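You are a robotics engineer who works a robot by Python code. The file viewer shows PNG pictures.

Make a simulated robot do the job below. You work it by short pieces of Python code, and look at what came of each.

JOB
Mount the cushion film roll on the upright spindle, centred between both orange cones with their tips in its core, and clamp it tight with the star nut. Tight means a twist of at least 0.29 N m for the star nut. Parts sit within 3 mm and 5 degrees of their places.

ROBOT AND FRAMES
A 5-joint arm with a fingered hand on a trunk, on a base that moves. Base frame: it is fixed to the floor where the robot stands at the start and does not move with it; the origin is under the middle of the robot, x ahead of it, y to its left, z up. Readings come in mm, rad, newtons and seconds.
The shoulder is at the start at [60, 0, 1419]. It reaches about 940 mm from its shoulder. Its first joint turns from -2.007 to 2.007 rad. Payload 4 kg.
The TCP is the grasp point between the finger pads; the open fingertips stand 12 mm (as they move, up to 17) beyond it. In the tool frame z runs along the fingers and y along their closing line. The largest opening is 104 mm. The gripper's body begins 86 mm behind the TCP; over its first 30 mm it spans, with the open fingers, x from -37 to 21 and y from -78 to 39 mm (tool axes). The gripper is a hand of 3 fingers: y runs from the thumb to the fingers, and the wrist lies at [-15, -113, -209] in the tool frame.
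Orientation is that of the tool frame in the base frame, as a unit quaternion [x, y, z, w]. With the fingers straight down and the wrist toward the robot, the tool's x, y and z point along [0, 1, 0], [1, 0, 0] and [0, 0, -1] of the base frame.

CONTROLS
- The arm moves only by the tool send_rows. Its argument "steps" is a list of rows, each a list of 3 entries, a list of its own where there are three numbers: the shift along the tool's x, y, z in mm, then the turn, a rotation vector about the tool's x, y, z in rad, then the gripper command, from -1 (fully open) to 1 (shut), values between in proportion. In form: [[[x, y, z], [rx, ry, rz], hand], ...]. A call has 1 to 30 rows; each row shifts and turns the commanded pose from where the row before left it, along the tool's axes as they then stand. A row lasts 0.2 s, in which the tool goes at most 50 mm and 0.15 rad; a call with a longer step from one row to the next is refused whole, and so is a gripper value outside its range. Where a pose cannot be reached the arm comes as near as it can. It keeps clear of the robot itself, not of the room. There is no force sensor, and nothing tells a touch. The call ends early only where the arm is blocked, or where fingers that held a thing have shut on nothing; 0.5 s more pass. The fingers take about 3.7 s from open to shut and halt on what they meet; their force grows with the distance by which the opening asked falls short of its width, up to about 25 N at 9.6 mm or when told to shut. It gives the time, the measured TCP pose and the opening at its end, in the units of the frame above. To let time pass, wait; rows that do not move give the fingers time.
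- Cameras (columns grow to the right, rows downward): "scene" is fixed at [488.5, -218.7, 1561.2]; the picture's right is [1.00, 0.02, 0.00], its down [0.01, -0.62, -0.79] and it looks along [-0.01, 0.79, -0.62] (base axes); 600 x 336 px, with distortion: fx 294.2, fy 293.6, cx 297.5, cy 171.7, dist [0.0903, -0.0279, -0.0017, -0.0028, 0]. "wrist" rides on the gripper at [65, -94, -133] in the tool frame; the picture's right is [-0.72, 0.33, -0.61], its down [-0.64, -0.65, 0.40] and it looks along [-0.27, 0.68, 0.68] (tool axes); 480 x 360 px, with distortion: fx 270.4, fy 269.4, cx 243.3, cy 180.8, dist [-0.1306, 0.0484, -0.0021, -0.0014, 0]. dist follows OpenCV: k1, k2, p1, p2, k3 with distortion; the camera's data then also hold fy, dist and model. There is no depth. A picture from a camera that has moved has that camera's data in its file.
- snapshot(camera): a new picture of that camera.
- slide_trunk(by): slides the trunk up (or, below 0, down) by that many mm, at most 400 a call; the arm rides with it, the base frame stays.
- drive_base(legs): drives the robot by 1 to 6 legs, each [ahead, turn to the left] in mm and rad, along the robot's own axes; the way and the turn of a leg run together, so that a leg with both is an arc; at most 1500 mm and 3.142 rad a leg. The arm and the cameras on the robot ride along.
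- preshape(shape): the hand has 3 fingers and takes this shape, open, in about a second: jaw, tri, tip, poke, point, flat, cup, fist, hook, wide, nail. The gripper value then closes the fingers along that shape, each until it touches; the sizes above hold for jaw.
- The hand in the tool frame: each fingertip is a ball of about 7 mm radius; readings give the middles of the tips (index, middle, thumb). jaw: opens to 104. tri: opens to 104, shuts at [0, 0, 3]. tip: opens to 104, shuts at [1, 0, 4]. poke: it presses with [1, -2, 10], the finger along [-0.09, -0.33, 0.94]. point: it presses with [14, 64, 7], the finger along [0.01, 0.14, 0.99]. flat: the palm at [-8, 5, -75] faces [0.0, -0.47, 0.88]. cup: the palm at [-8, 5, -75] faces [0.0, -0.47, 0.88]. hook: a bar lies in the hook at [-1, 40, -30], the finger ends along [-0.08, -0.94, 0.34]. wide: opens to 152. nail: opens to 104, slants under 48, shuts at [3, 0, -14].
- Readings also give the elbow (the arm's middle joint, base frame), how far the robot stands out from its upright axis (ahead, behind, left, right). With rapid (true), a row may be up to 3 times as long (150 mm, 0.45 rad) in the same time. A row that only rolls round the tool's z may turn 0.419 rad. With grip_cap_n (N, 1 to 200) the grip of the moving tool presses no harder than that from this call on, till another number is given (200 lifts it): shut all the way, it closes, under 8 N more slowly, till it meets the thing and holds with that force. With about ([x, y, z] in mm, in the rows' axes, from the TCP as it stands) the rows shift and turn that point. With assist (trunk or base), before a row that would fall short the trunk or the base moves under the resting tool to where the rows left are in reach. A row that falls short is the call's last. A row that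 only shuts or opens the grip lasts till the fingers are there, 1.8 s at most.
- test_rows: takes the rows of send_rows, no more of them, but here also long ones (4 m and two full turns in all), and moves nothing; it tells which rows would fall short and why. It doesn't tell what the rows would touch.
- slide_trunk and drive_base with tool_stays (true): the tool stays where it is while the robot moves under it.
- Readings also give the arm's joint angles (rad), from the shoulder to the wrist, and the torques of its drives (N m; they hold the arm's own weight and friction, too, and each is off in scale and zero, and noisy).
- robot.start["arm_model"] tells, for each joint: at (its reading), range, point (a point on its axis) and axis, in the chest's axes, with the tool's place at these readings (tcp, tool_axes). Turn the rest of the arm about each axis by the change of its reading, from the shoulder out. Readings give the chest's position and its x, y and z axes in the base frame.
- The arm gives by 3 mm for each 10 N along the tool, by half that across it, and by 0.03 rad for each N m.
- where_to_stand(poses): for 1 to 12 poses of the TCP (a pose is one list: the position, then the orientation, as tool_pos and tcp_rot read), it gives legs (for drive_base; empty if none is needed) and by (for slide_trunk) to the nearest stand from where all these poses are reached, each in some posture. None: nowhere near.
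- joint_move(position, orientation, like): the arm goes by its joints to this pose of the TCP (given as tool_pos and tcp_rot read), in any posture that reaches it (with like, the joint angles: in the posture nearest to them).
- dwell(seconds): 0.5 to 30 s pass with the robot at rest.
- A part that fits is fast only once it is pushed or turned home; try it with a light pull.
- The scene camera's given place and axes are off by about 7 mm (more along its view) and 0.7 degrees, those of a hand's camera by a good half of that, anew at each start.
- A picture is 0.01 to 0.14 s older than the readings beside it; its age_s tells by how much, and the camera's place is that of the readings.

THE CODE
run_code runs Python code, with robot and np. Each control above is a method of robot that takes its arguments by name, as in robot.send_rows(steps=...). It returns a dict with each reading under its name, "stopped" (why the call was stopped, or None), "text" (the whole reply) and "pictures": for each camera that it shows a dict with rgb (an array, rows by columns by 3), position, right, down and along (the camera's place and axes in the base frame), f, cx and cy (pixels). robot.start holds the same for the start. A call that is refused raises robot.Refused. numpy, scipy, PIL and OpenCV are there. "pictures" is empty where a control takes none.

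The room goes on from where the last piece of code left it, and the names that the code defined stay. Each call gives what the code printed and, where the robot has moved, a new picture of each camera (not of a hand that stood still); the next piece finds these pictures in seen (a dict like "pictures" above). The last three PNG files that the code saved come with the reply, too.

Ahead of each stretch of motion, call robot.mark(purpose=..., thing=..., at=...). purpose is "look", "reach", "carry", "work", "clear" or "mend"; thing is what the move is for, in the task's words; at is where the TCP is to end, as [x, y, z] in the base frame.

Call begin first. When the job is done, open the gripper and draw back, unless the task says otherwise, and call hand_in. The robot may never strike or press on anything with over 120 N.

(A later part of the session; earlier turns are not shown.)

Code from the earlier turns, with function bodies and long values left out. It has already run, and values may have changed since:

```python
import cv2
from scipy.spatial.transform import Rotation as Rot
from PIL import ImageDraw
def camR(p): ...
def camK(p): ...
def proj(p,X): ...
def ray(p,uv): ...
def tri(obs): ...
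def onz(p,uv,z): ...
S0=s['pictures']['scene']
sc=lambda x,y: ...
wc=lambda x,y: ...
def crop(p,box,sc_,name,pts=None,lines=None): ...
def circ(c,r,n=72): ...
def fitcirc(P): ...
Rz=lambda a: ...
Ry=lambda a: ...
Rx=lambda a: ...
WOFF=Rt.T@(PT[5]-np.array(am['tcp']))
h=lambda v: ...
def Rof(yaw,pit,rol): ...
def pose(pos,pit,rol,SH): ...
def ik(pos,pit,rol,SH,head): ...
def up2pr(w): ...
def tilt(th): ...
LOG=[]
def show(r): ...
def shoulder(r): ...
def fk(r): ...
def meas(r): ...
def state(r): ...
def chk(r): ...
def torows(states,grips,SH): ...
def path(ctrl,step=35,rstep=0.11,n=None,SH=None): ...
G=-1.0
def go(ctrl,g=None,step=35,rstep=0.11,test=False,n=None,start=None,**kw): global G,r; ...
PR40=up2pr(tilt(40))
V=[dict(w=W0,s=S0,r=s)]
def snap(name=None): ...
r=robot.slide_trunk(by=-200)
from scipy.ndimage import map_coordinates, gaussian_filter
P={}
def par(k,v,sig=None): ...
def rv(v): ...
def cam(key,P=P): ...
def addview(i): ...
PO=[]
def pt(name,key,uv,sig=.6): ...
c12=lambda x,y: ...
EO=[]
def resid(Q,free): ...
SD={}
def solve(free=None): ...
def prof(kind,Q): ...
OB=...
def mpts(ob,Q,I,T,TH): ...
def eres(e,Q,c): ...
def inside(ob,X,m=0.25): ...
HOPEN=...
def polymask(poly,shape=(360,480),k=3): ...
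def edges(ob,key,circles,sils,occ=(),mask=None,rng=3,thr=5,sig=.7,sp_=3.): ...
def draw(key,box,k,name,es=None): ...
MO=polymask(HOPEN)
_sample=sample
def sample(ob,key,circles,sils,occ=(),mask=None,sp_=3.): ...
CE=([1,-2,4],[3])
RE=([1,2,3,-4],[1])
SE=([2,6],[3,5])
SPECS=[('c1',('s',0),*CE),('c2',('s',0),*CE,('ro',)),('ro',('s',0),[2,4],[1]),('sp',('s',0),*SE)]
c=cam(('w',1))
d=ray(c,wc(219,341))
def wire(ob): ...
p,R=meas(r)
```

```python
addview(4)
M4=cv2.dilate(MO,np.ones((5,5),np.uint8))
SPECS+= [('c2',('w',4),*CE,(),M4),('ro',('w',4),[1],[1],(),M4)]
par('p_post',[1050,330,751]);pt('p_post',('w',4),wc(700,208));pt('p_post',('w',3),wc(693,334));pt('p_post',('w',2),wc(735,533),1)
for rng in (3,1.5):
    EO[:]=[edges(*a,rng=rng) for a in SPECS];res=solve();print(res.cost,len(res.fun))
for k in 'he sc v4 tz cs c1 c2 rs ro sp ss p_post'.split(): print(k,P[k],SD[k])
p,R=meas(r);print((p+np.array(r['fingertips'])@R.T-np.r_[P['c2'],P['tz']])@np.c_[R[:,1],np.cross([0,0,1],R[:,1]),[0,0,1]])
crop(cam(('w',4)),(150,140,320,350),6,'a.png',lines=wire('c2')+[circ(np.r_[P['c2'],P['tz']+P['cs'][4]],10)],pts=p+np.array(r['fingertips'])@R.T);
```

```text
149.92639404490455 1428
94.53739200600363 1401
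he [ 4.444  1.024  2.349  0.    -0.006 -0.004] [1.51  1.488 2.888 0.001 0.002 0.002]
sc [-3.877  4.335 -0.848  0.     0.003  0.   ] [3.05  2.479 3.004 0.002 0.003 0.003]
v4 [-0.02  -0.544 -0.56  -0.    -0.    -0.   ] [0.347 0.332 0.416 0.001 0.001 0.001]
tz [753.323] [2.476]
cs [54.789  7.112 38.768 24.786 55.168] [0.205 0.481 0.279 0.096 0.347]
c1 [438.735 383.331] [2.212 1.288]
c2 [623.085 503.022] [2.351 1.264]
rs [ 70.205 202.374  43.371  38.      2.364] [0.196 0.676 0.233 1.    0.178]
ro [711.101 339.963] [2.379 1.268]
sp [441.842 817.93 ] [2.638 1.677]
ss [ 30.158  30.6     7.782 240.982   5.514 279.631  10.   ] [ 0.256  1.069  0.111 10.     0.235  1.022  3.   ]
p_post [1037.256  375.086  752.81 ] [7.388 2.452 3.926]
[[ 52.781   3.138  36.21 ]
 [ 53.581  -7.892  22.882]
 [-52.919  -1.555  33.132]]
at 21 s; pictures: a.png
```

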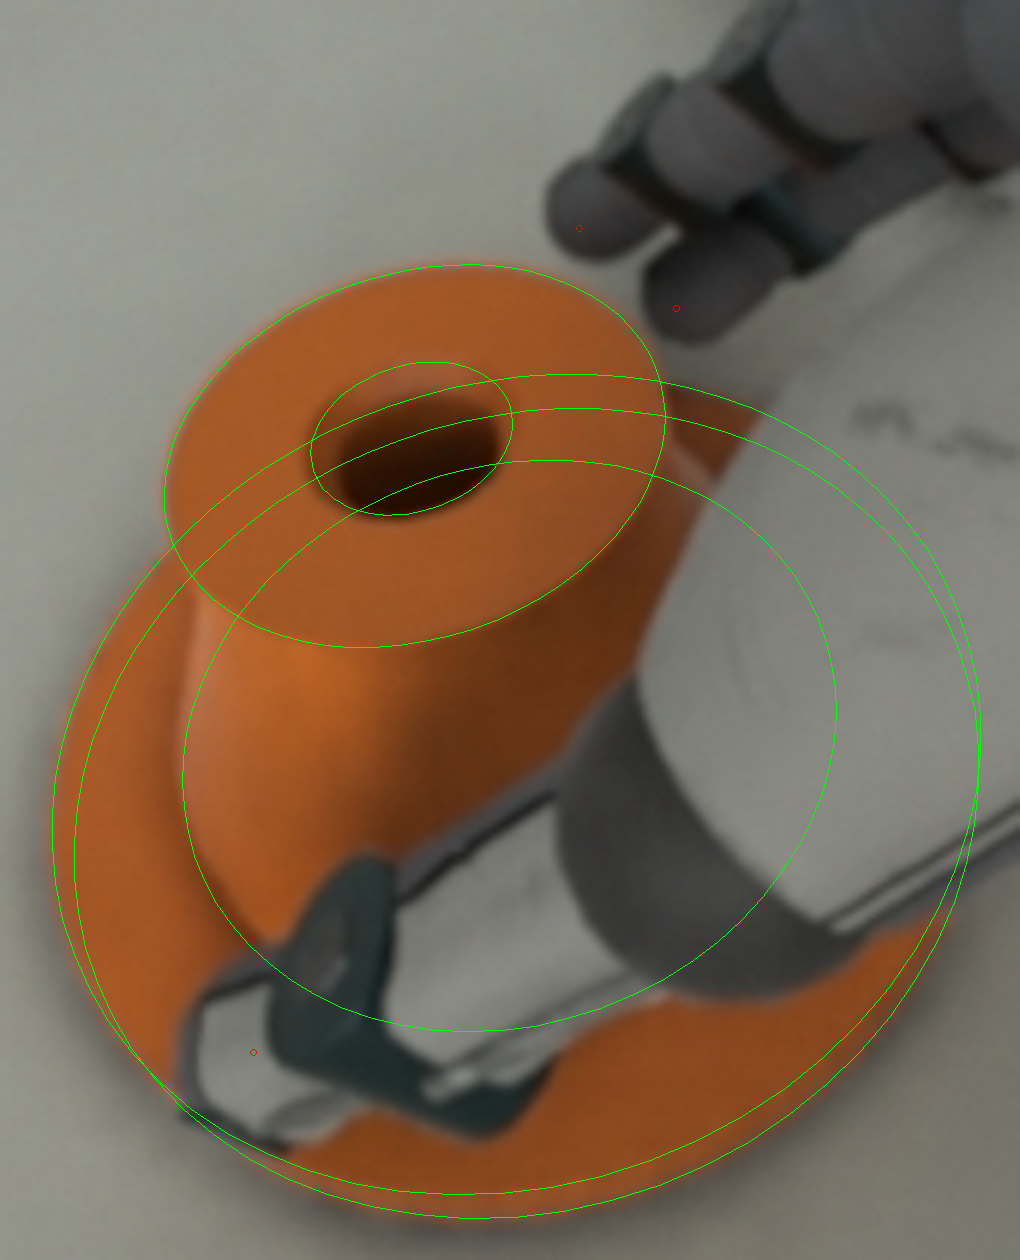

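```python
def grip(g,n=1,**kw):
    global r,G
    r=robot.send_rows(steps=[[[0,0,0],[0,0,0],g]]*n,**kw);G=g;LOG.append(r);show(r);chk(r)
grip(1,grip_cap_n=12);snap();
```

```text
stopped None | t 22.9 | tool_pos [620.7, 499.8, 788.2] | tcp_rot [0.814, 0.397, 0.381, -0.186] | grip_width 55.0 | fingertips [[5.3, 33.1, 4.3], [-10.5, 35.8, 3.4], [0.2, -35.8, 2.6]] | joint angles [0.208, 1.417, 0.0, 1.4, 0.0, -0.709, 1.107] | joint torques [0.23, -19.42, -0.13, -5.8, 0.03, -0.87, 0.05] | robot x, y, heading [-115.6, 347.8, 0.345] | chest position [-114.3, 348.3, 1220.5] | 
state [620.7   499.8   788.2     0.537   1.106] fk diff [-0.962  1.241 -0.85 ] [-0.001 -0.    -0.001]
view 5
at 23 s; pictures: scene, wrist
```

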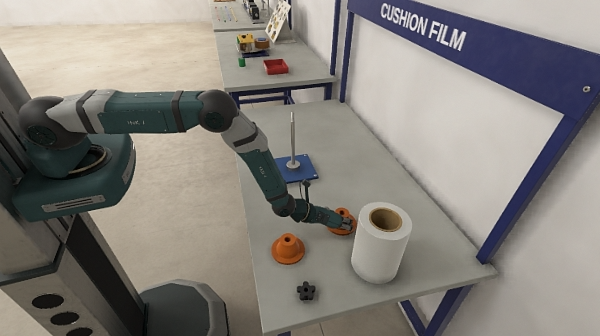

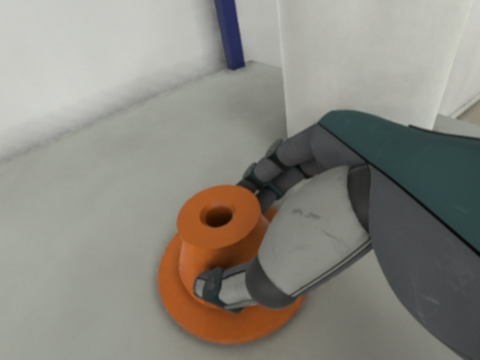

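```python
robot.mark(purpose='carry',thing='lower orange cone',at=[442,815,820])
go([[620,500,850,*PR40]],step=15);snap();
def camat(x):
    SH,hd=shoulder(r);R=pose(x[:3],x[3],x[4],SH)[0];c=cam(('w',4));p4,R4=meas(V[4]['r']);E=R@R4.T
    c.update(position=np.array(x[:3])+E@(c['position']-p4),right=E@c['right'],down=E@c['down'],along=E@c['along']);return c
for p_ in [(540,600,1060),(490,670,1100),(455,745,1100),(442,815,1090)]:
    print(p_,proj(camat([*p_,*PR40]),[[442,818,1033],[442,818,784]]).ravel())
```

```text
stopped None | t 24.8 | tool_pos [620.6, 500.3, 849.2] | tcp_rot [0.814, 0.398, 0.38, -0.188] | grip_width 54.4 | fingertips [[5.3, 33.1, 4.3], [-10.9, 34.8, 3.9], [0.2, -35.8, 2.6]] | joint angles [0.206, 1.248, 0.0, 1.546, 0.0, -0.684, 1.107] | joint torques [-0.45, -21.13, -0.16, -6.55, 0.04, -1.25, 0.08] | robot x, y, heading [-115.6, 347.8, 0.345] | chest position [-114.0, 348.3, 1220.5] | 
state [620.6   500.3   849.2     0.54    1.108] fk diff [-0.893  0.506 -0.088] [0.001 0.001 0.   ]
n 6 err [ 0.6    0.3   -0.8    0.001  0.005] []
view 6
(540, 600, 1060) [-678.529  922.663   91.014  506.481]
(490, 670, 1100) [ 56.644 357.018 170.084 408.   ]
(455, 745, 1100) [158.634 296.358 222.461 370.214]
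(442, 815, 1090) [241.186 278.744 269.41  362.183]
at 25 s; pictures: scene, wrist
```

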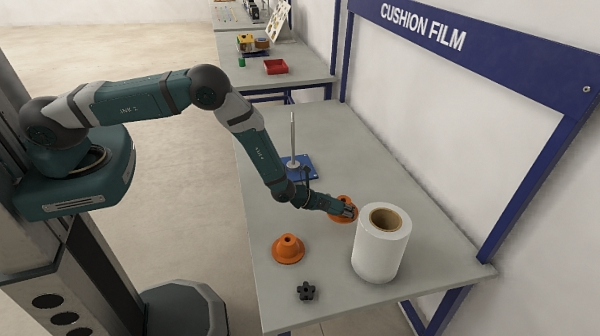

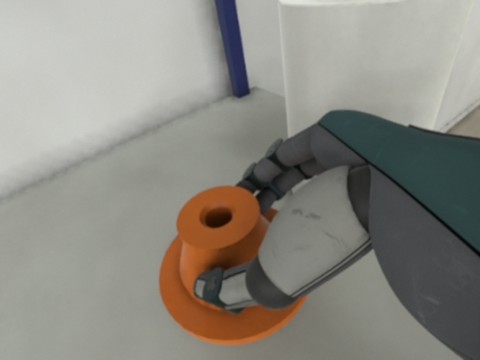

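```python
for p_ in [(440,690,1020),(435,700,1040),(430,745,1085),(440,745,1085)]:
    print(p_,proj(camat([*p_,*PR40]),[[442,818,1033],[442,818,784]]).ravel())
go([[560,540,960,*PR40],[440,690,1030,*PR40]],step=30);snap('a.png');
```

```text
(440, 690, 1020) [ 50.954 229.371 170.705 345.853]
(435, 700, 1040) [ 82.759 238.    183.642 345.101]
(430, 745, 1085) [162.147 259.283 223.287 348.502]
(440, 745, 1085) [157.932 270.196 222.011 356.002]
stopped None | t 27.8 | tool_pos [440.7, 690.2, 1029.7] | tcp_rot [0.726, 0.544, 0.337, -0.252] | grip_width 54.4 | fingertips [[5.3, 33.1, 4.3], [-10.9, 34.8, 3.9], [0.2, -35.8, 2.6]] | joint angles [-0.166, 0.635, 0.0, 2.15, 0.0, -0.672, 1.1] | joint torques [-0.47, -16.65, -0.15, -7.01, 0.05, -1.38, 0.09] | robot x, y, heading [-115.6, 347.8, 0.345] | chest position [-114.2, 348.6, 1220.4] | 
state [ 440.7    690.2   1029.7      0.541    1.099] fk diff [0.947 0.916 1.132] [-0.    -0.001 -0.001]
n 7 err [ 0.7    0.2   -0.3    0.002 -0.004] []
view 7
at 28 s; pictures: scene, wrist, a.png
```

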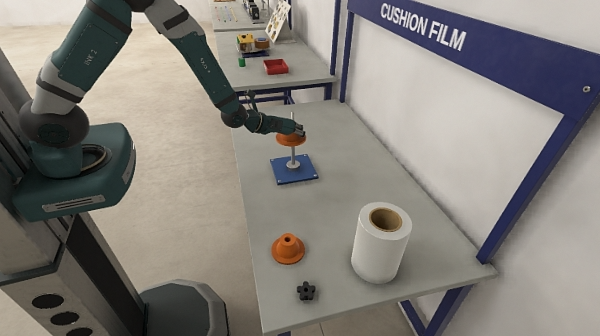

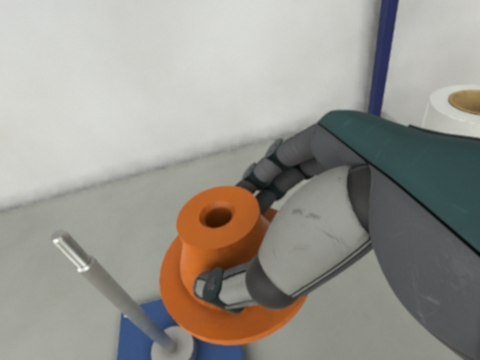

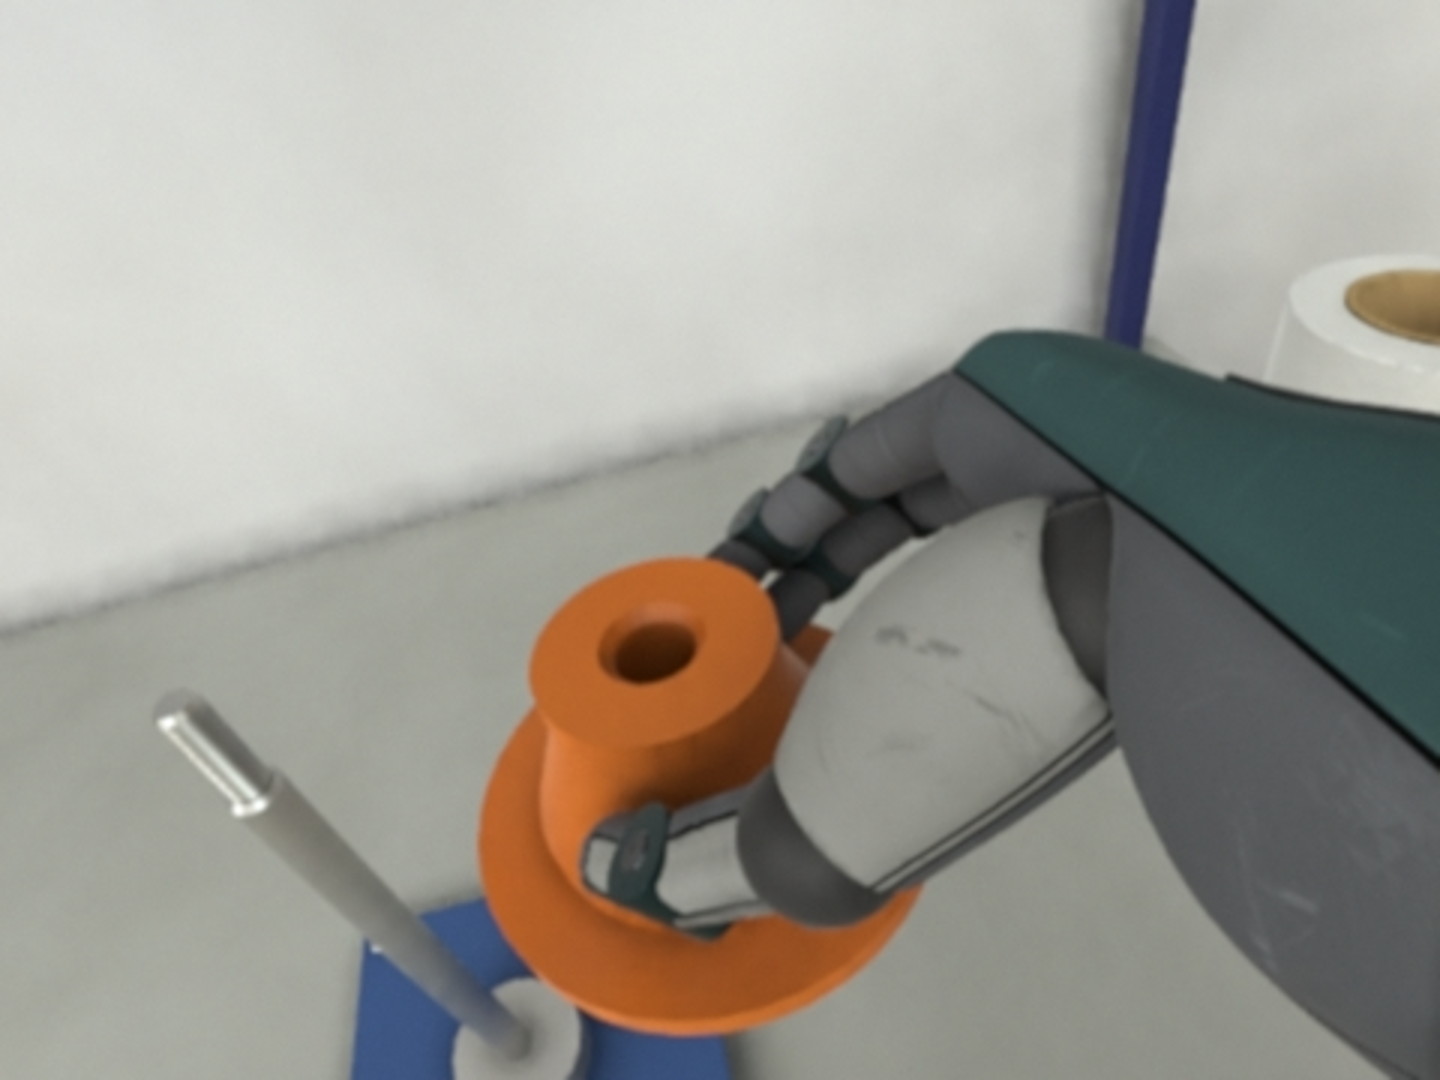

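```python
go([[434,735,1085,*PR40]],step=25);snap();
addview(7);addview(8)
HC=[(1440,395),(1230,360),(1060,315),(985,318),(940,360),(850,395),(790,440),(690,545),(760,575),(790,650),(820,630),(765,750),(730,790),(640,790),(570,830),(575,890),(700,955),(820,940),(925,900),(1095,755),(1130,860),(1240,990),(1380,1080),(1440,1080)]
MC=polymask(HC)
def orange(key,k=7):
    im=V[key[1]][key[0]]['rgb'].astype(int);return cv2.dilate(((im[...,0]-im[...,2]>60)&(im[...,0]>1.4*im[...,1])).astype(np.uint8),np.ones((k,k),np.uint8))
def tool(i,Q=P):
    p,R=meas(V[i]['r']);e=Q.get(f'v{i}',np.zeros(6));return p+e[:3],rv(e[3:])@R
def held(name,kind,i,o,Rw,pname=None):
    # object fixed in the hand: place in tool axes, two tilts
    p,R=tool(i);Rl=R.T@Rw;par(name,np.r_[R.T@(o-p),0,0],[20,20,20,.3,.3])
    def mk(j):
        def f(Q):
            p,R=tool(j,Q);x=Q[name];return p+R@x[:3],R@Rl@rv([x[3],x[4],0])
        return f
    OB[name]=(kind,mk(i));return mk
def fitheld(name,specs,rngs=(5,2.5,1.5)):
    global EO,PO
    e0,p0=EO[:],PO[:];PO[:]=[]
    for rng in rngs:
        EO[:]=[edges(name,*a,rng=rng) for a in specs];res=solve([name])
    es=EO[:];EO[:]=e0;PO[:]=p0;o,R=OB[name][1](P);print(name,'cost',round(res.cost,1),len(res.fun),P[name],SD[name],'world',o,R[:,2]);return es
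def carried(i,j,o,Rw):
    p,R=tool(i);p2,R2=tool(j);E=R2@R.T;return p2+E@(o-p),E@Rw
SPECS+=[('sp',('w',7),[2],[3,5],(),orange(('w',7))),('sp',('w',8),[2],[3,5],(),orange(('w',8))),('ro',('w',7),[2,3,-4],[1],(),MC)]
pt('p_sptop',('w',7),wc(178,706),1)
for rng in (4,2,1.5):
    EO[:]=[edges(*a,rng=rng) for a in SPECS];res=solve();print(res.cost,len(res.fun))
for k in 'he sc v7 v8 tz cs c1 c2 rs ro sp ss p_sptop'.split(): print(k,P[k],SD[k])
held('h8','cone',8,*carried(4,8,*OB['c2'][1](P)));es=fitheld('h8',[(('w',8),*CE,(),MC)])
draw(('w',7),(30,200,230,360),6,'a.png');draw(('w',8),(110,170,320,360),6,'b.png',es+EO)
```

```text
stopped None | t 29.3 | tool_pos [434.5, 735.4, 1085.6] | tcp_rot [0.707, 0.568, 0.33, -0.264] | grip_width 54.7 | fingertips [[5.3, 33.1, 4.3], [-10.9, 34.8, 3.9], [0.2, -35.8, 2.6]] | joint angles [-0.236, 0.52, 0.0, 2.098, 0.0, -0.508, 1.103] | joint torques [-0.6, -15.43, 0.24, -7.73, 0.05, -1.2, 0.12] | robot x, y, heading [-115.6, 347.8, 0.345] | chest position [-114.0, 348.4, 1220.5] | 
state [ 434.5    735.4   1085.6      0.538    1.101] fk diff [0.643 0.865 0.498] [-0.001 -0.001 -0.002]
n 8 err [ 0.5    0.4    0.6   -0.001 -0.002] []
view 8
221.7180123501897 1623
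134.0299472527979 1611
114.56019471997661 1595
he [ 3.066  1.895  4.513 -0.    -0.006 -0.005] [1.027 1.237 1.72  0.001 0.002 0.001]
sc [-2.907  4.649 -0.331  0.001  0.003 -0.001] [2.676 2.303 2.39  0.002 0.002 0.002]
v7 [-0.212  0.329 -0.086  0.001 -0.    -0.001] [0.358 0.403 0.374 0.001 0.001 0.001]
v8 [-0.083 -0.221 -0.081 -0.     0.001  0.   ] [0.426 0.434 0.493 0.001 0.001 0.001]
tz [751.226] [1.727]
cs [54.858  7.158 38.834 24.827 55.256] [0.199 0.481 0.274 0.093 0.344]
c1 [440.137 384.501] [1.48 0.93]
c2 [624.933 504.12 ] [1.606 0.976]
rs [ 70.328 202.748  43.469  38.      2.366] [0.187 0.633 0.221 1.    0.172]
ro [712.939 340.704] [1.697 1.006]
sp [443.766 819.151] [1.589 1.331]
ss [ 30.05   30.921   7.777 240.975   5.826 281.554  10.   ] [ 0.201  0.953  0.073 10.     0.124  0.945  3.   ]
p_sptop [ 443.113  818.115 1032.286] [2.16  2.204 1.993]
h8 cost 10.8 151 [-26.267  -1.194  28.068  -0.02    0.025] [0.103 0.099 0.227 0.002 0.003] world [ 434.271  739.906 1047.351] [0.013 0.03  0.999]
at 29 s; pictures: scene, wrist, a.png, b.png
```

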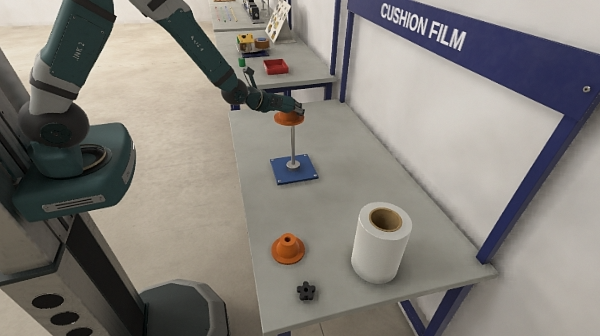

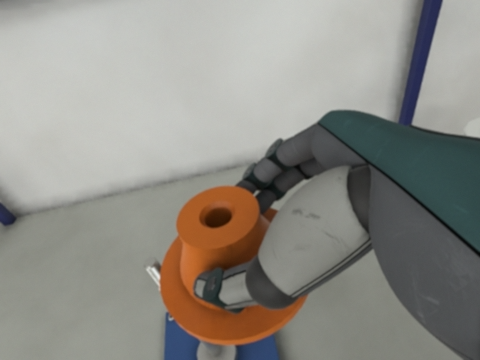

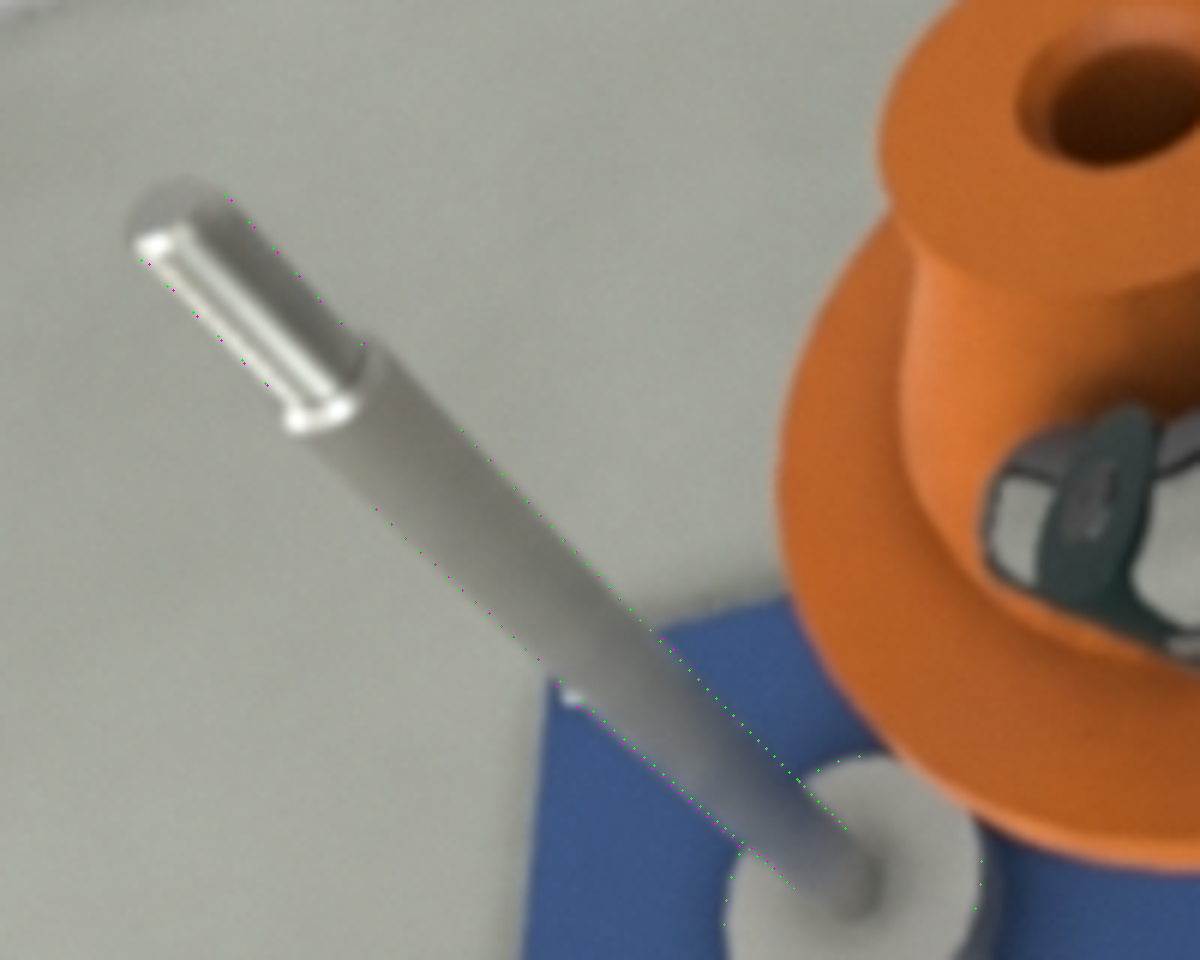

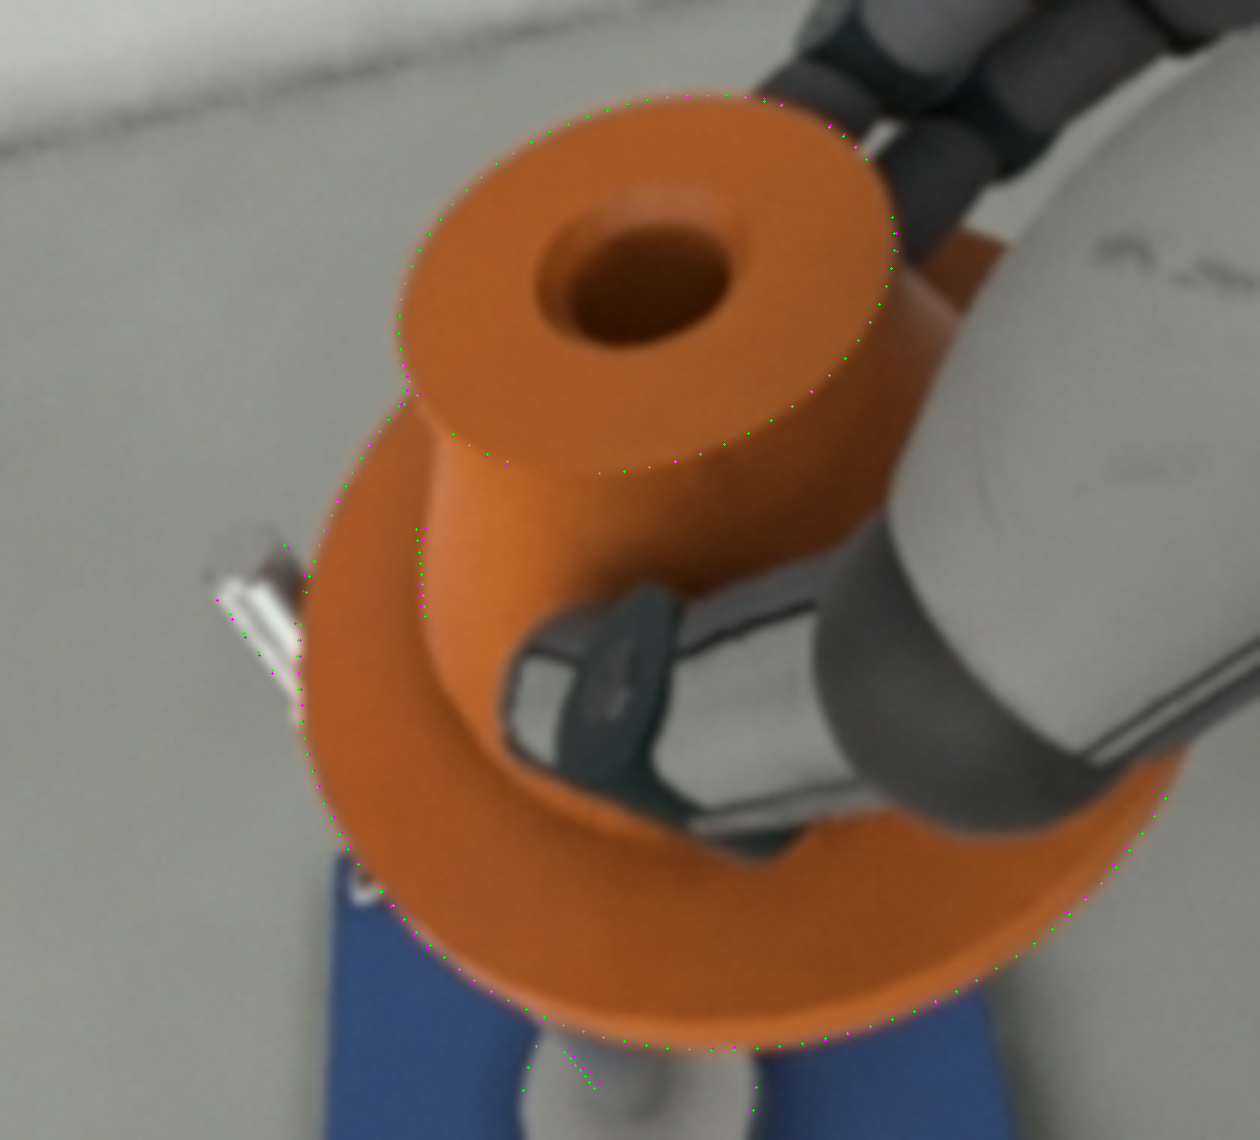

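```python
def local(name,i):
    o,Rw=OB[name][1](P);p,R=tool(i);return R.T@(o-p),R.T@Rw[:,2]
def objstate(lp,la,target):
    SH,hd=shoulder(r);pr=up2pr(la);p=np.array(target,float)
    for _ in range(8): p=np.array(target)-pose(p,*pr,SH)[0]@lp
    return np.r_[p,pr]
lp,la=local('h8',8);x=objstate(lp,la,[443.6,818.9,1041]);print(x)
xm=x.copy();xm[2]+=8;xm[1]-=10
go([xm,x],step=18);snap();i=len(V)-1
held('h9','cone',i,*carried(8,i,*OB['h8'][1](P)));es=fitheld('h9',[(('w',i),*CE,(),MC)])
crop(cam(('s',i)),(262,80,332,170),12,'a.png',lines=wire('h9')+wire('sp'));
```

```text
[ 443.73   813.008 1079.006    0.512    1.123]
stopped None | t 31.0 | tool_pos [443.8, 813.3, 1077.1] | tcp_rot [0.678, 0.591, 0.33, -0.286] | grip_width 54.7 | fingertips [[5.3, 33.1, 4.3], [-10.9, 34.8, 3.9], [0.2, -35.8, 2.6]] | joint angles [-0.326, 0.649, 0.0, 1.901, 0.0, -0.464, 1.126] | joint torques [0.06, -17.38, 0.05, -8.32, 0.09, -1.44, 0.12] | robot x, y, heading [-115.6, 347.8, 0.345] | chest position [-114.0, 348.6, 1220.5] | 
state [ 443.8    813.3   1077.1      0.515    1.126] fk diff [ 0.675  1.011 -0.389] [ 0.  0. -0.]
n 9 err [ 0.07   0.292 -1.906  0.004  0.004] []
view 9
h9 cost 9.1 150 [-27.433  -1.746  26.84   -0.005   0.001] [0.102 0.098 0.207 0.002 0.003] world [ 442.723  817.613 1038.939] [0.003 0.004 1.   ]
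at 31 s; pictures: scene, wrist, a.png
```

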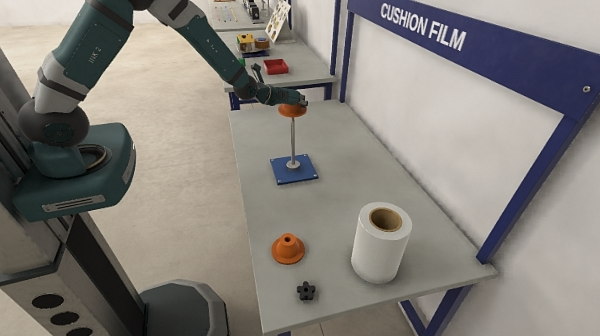

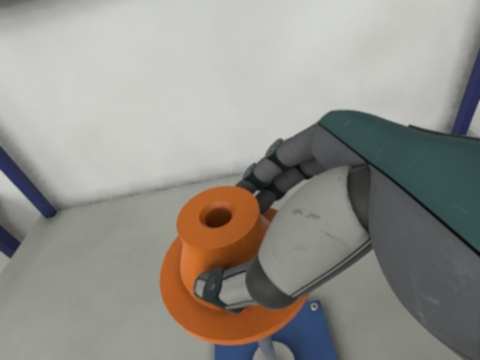

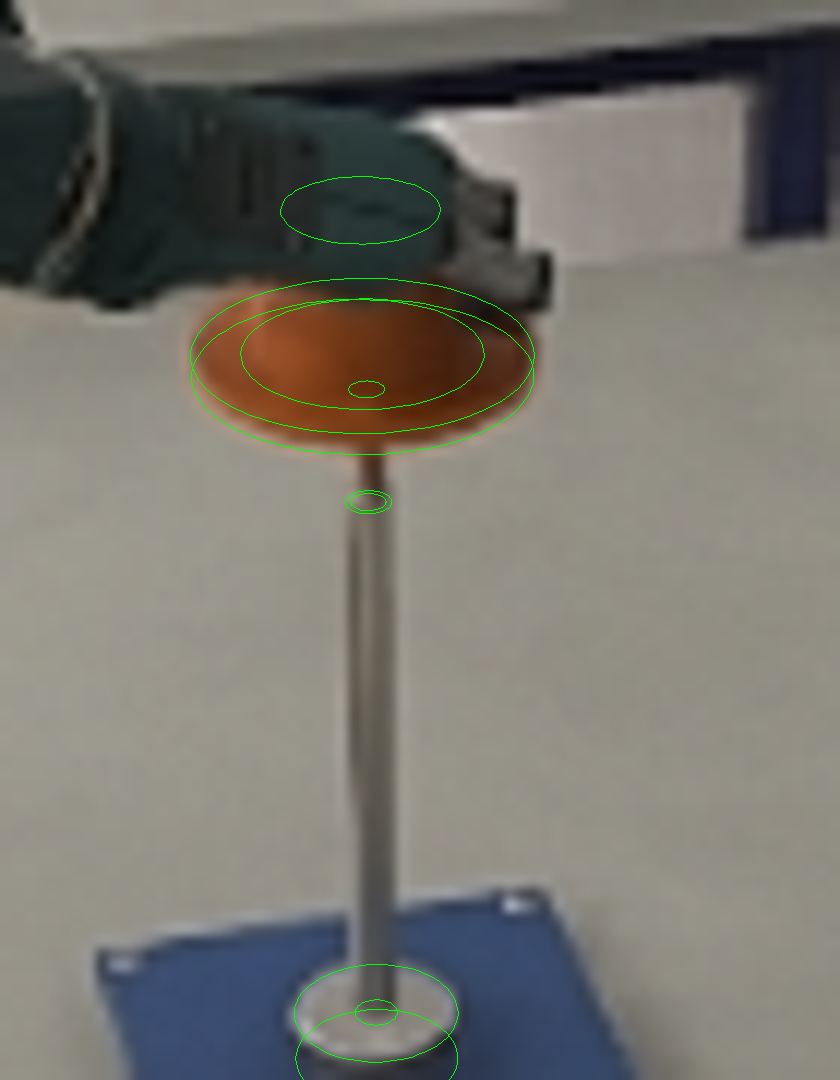

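```python
for i,v in enumerate(V):
    p,R=meas(v['r']);pf,Rf=fk(v['r']);Rc=camR(v['w'])
    print(i,R.T@(v['w']['position']-p),Rot.from_matrix(Rc@R).as_rotvec().round(4)*10,'|',Rf.T@(v['w']['position']-pf),Rot.from_matrix(Rc@Rf).as_rotvec().round(4)*10)
```

```text
0 [  66.511  -93.499 -133.914] [  6.776  -8.342 -23.46 ] | [  65.873  -94.703 -133.825] [  6.771  -8.375 -23.452]
1 [  66.275  -94.083 -133.101] [  6.822  -8.36  -23.464] | [  66.376  -93.582 -132.841] [  6.789  -8.346 -23.461]
2 [  65.535  -93.086 -131.981] [  6.746  -8.375 -23.467] | [  66.04   -92.383 -132.398] [  6.765  -8.378 -23.446]
3 [  64.364  -93.832 -131.623] [  6.764  -8.369 -23.457] | [  66.46   -94.332 -131.304] [  6.783  -8.373 -23.443]
4 [  67.485  -93.614 -132.442] [  6.767  -8.355 -23.496] | [  67.688  -95.252 -131.473] [  6.792  -8.341 -23.472]
5 [  67.516  -93.571 -132.436] [  6.772  -8.337 -23.472] | [  67.249  -95.26  -131.403] [  6.789  -8.35  -23.466]
6 [  65.44   -94.167 -131.282] [  6.789  -8.391 -23.442] | [  65.318  -94.998 -131.449] [  6.786  -8.378 -23.453]
7 [  65.254  -94.186 -132.615] [  6.78   -8.368 -23.447] | [  66.847  -93.701 -132.358] [  6.784  -8.381 -23.441]
8 [  65.843  -94.086 -132.204] [  6.762  -8.342 -23.462] | [  66.942  -93.965 -131.499] [  6.779  -8.37  -23.454]
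9 [  65.05   -94.874 -132.901] [  6.791  -8.352 -23.46 ] | [  65.44   -94.334 -131.799] [  6.792  -8.354 -23.465]
at 31 s; pictures: none, as the robot has not moved
```

```python
CT=np.array([65.4,-94,-132.7]);CR=Rot.from_matrix([camR(v['w'])@X(v['r'])[1] for v in V for X in (meas,fk)]).mean().as_matrix()
def fuse(v):
    p,R=meas(v['r']);pf,Rf=fk(v['r']);Rw=camR(v['w']).T@CR
    Rm=Rot.from_matrix([R,Rf,Rw]).mean([.3,.4,.3]).as_matrix();v['T']=(.45*p+.3*pf+.25*(v['w']['position']-Rm@CT),Rm)
for v in V: fuse(v)
def tool(i,Q=P):
    p,R=V[i]['T'];e=Q.get(f'v{i}',np.zeros(6));return p+e[:3],rv(e[3:])@R
def cam(key,P=P):
    c,i=key;p=dict(V[i][c])
    if c=='w': t,R=tool(i,P);pos=t+R@CT;Rc=CR@R.T;d=P['he']
    else: pos=p['position'];Rc=RS0;d=P['sc']
    pos=pos+Rc.T@d[:3];Rc=rv(d[3:])@Rc;p.update(position=pos,right=Rc[0],down=Rc[1],along=Rc[2]);return p
RS0=camR(S0)
_snap=snap
def snap(name=None): _snap(name);fuse(V[-1]);return len(V)-1
def cur():
    if V[-1]['r'] is r: p,R=V[-1]['T']
    else:
        p,R=meas(r);pf,Rf=fk(r);p=.6*p+.4*pf;R=Rot.from_matrix([R,Rf]).mean().as_matrix()
    return np.r_[p,up2pr(R[2])]
_go=go
def go(ctrl,**kw): return _go(ctrl,start=cur(),**kw)
addview(9);SPECS+=[('sp',('w',9),[2],[3],(),orange(('w',9)))];pt('p_boltFR',('w',9),(314,306),1)
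for rng in (2,1.5):
    EO[:]=[edges(*a,rng=rng) for a in SPECS];res=solve([k for k in P if k[0]!='h' or k=='he']);print(res.cost,len(res.fun))
for k in 'he sc v7 v8 v9 tz cs c1 c2 rs ro sp ss p_sptop'.split(): print(k,P[k],SD[k])
for j in (8,9): fitheld(f'h{j}',[(('w',j),*CE,(),MC)])
```

```text
136.29610648471325 1577
108.84340563959724 1634
he [ 2.839  2.775  3.661 -0.001 -0.007 -0.005] [0.963 1.219 1.579 0.001 0.002 0.001]
sc [-4.37   5.021  0.751  0.001  0.003 -0.   ] [2.621 2.266 2.349 0.002 0.002 0.002]
v7 [-0.092  0.066 -0.183  0.    -0.    -0.   ] [0.324 0.385 0.369 0.001 0.001 0.001]
v8 [-0.241 -0.023 -0.061 -0.     0.001  0.   ] [0.404 0.409 0.492 0.001 0.001 0.001]
v9 [ 0.119 -0.02   0.019 -0.    -0.    -0.   ] [0.435 0.417 0.492 0.001 0.001 0.001]
tz [751.215] [1.69]
cs [54.786  7.131 38.805 24.819 55.124] [0.198 0.482 0.27  0.093 0.343]
c1 [438.675 384.326] [1.404 0.889]
c2 [623.219 503.815] [1.502 0.963]
rs [ 70.274 202.742  43.41   38.      2.396] [0.184 0.631 0.222 1.    0.172]
ro [711.022 340.489] [1.633 0.997]
sp [442.256 818.212] [1.43  1.268]
ss [ 29.984  31.087   7.769 240.993   5.788 281.472  10.   ] [ 0.189  0.922  0.069 10.     0.119  0.918  3.   ]
p_sptop [ 441.859  817.538 1031.817] [2.05  2.173 1.963]
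h8 cost 9.9 149 [-26.916  -2.023  26.903  -0.022   0.025] [0.103 0.1   0.226 0.002 0.003] world [ 432.773  738.992 1047.468] [0.013 0.031 0.999]
h9 cost 9.2 149 [-26.961  -1.936  26.672  -0.005   0.   ] [0.102 0.099 0.207 0.002 0.003] world [ 442.241  817.391 1039.501] [0.003 0.004 1.   ]
at 31 s; pictures: none, as the robot has not moved
```

```python
lp,la=local('h9',9);SP=P['sp'].copy()
go([objstate(lp,la,[*SP,1015])],step=8);i=snap()
held('h10','cone',i,*carried(9,i,*OB['h9'][1](P)));es=fitheld('h10',[(('w',i),*CE,(),MC)])
if np.linalg.norm(P['h10'][:3]-P['h9'][:3])<1.5:
    go([objstate(lp,la,[*SP,965])],step=8);i=snap()
    held('h11','cone',i,*carried(9,i,*OB['h9'][1](P)));es=fitheld('h11',[(('w',i),*CE,(),MC)])
```

```text
stopped None | t 32.5 | tool_pos [443.3, 813.8, 1053.9] | tcp_rot [0.678, 0.591, 0.33, -0.286] | grip_width 54.7 | fingertips [[5.3, 33.1, 4.3], [-10.9, 34.8, 3.9], [0.2, -35.8, 2.6]] | joint angles [-0.326, 0.705, 0.0, 1.894, 0.0, -0.515, 1.127] | joint torques [-0.22, -18.09, -0.03, -7.78, 0.01, -1.41, 0.08] | robot x, y, heading [-115.6, 347.8, 0.345] | chest position [-114.0, 348.6, 1220.5] | 
state [ 443.3    813.8   1053.9      0.515    1.126] fk diff [0.108 1.456 0.376] [-0.002  0.001 -0.   ]
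n 10 err [-0.103  0.22   1.226  0.004 -0.001] []
view 10
h10 cost 9.5 150 [-26.956  -1.919  26.671  -0.001  -0.001] [0.102 0.098 0.207 0.002 0.003] world [ 442.232  817.941 1015.734] [0.001 0.004 1.   ]
stopped None | t 34.6 | tool_pos [444.5, 815.0, 1003.3] | tcp_rot [0.676, 0.592, 0.334, -0.286] | grip_width 54.7 | fingertips [[5.3, 33.1, 4.3], [-10.9, 34.8, 3.9], [0.2, -35.8, 2.6]] | joint angles [-0.326, 0.833, 0.0, 1.861, 0.0, -0.62, 1.127] | joint torques [-0.49, -18.75, 0.17, -7.28, 0.1, -1.43, 0.04] | robot x, y, heading [-115.6, 347.8, 0.345] | chest position [-114.1, 348.4, 1220.5] | 
state [ 444.5    815.    1003.3      0.506    1.126] fk diff [0.553 2.182 0.466] [-0.003  0.002  0.001]
n 11 err [ 1.097  1.42   0.626 -0.005 -0.002] []
view 11
h11 cost 9.1 152 [-27.308  -1.918  26.56   -0.008   0.007] [0.101 0.101 0.207 0.002 0.002] world [443.216 818.646 965.003] [-0.004  0.007  1.   ]
at 35 s; pictures: scene, wrist
```

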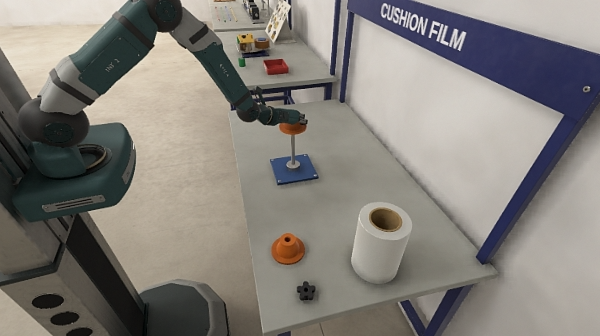

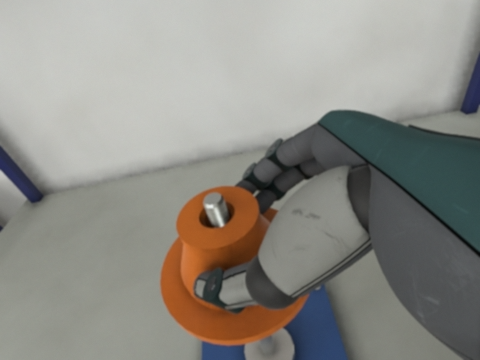

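```python
lp,la=local('h11',11);SP=np.array([442.6,818.3])
x=objstate(lp,la,[*SP,782.6]);print(x)
go([x],step=14);i=snap('a.png')
held('h12','cone',i,*carried(11,i,*OB['h11'][1](P)));es=fitheld('h12',[(('w',i),*CE,('sp',),MC)])
```

```text
[443.668 813.587 820.435   0.503   1.135]
stopped None | t 38.1 | tool_pos [442.9, 813.8, 821.6] | tcp_rot [0.676, 0.588, 0.337, -0.288] | grip_width 54.5 | fingertips [[5.3, 33.1, 4.3], [-10.9, 34.8, 3.9], [0.2, -35.8, 2.6]] | joint angles [-0.326, 1.318, 0.0, 1.573, 0.0, -0.819, 1.136] | joint torques [0.25, -20.08, -0.15, -5.05, 0.06, -1.13, 0.03] | robot x, y, heading [-115.6, 347.8, 0.345] | chest position [-114.2, 348.5, 1220.5] | 
state [442.9   813.8   821.6     0.501   1.134] fk diff [-0.213  1.445  0.735] [-0.001 -0.001 -0.   ]
n 12 err [-0.768  0.213  1.165 -0.002 -0.001] []
view 12
h12 cost 6.8 143 [-26.83   -2.269  26.287   0.002   0.   ] [0.127 0.086 0.237 0.002 0.003] world [441.687 818.25  783.931] [-0.    -0.003  1.   ]
at 38 s; pictures: scene, wrist, a.png
```

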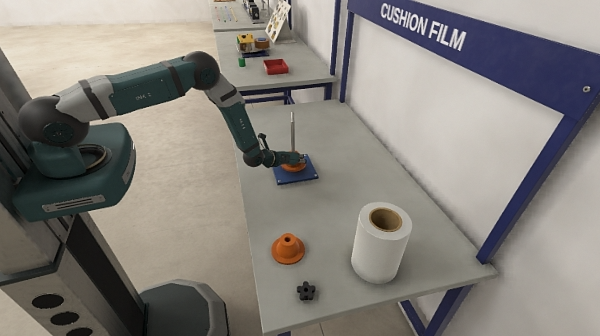

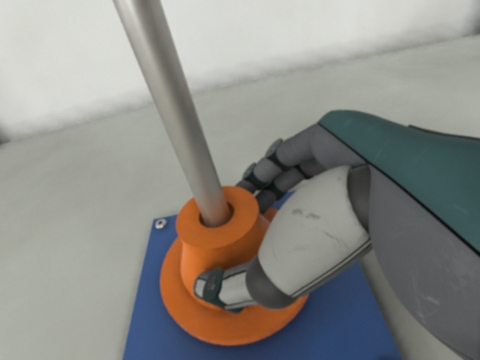

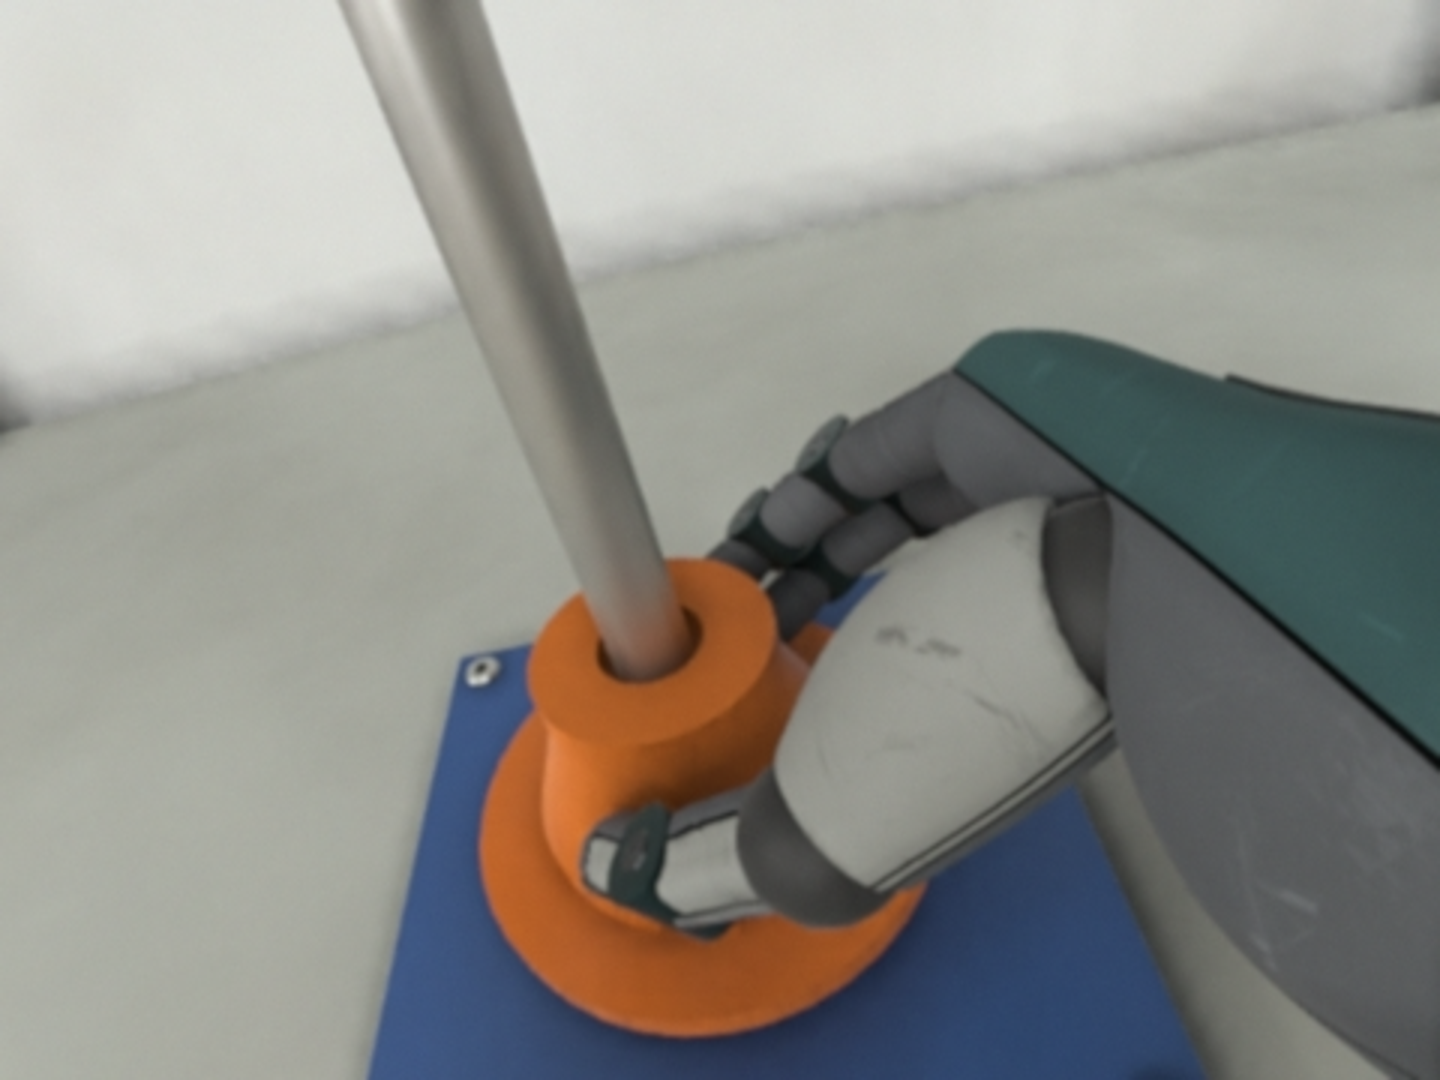

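```python
robot.mark(purpose='clear',thing='lower orange cone',at=[440,720,890])
r=robot.preshape(shape='wide');LOG.append(r);G=-1.;show(r);i=snap('a.png')
held('h13','cone',i,*carried(12,i,*OB['h12'][1](P)));es=fitheld('h13',[(('w',i),*CE,('sp',),MO)])
```

```text
stopped None | t 39.0 | tool_pos [442.9, 813.7, 821.6] | tcp_rot [0.677, 0.588, 0.337, -0.288] | grip_width 146.0 | fingertips [[6.5, 79.2, -12.1], [-10.7, 81.3, -10.7], [1.3, -82.7, -12.5]] | joint angles [-0.326, 1.318, 0.0, 1.571, 0.0, -0.817, 1.136] | joint torques [-0.25, -19.29, -0.17, -4.69, 0.02, -0.94, -0.03] | robot x, y, heading [-115.6, 347.8, 0.345] | chest position [-114.3, 348.4, 1220.5] | 
view 13
h13 cost 10.4 128 [-26.651  -1.69   26.911  -0.001   0.001] [0.11  0.137 0.235 0.002 0.003] world [442.481 818.788 783.763] [ 0.    -0.002  1.   ]
at 39 s; pictures: scene, wrist, a.png
```

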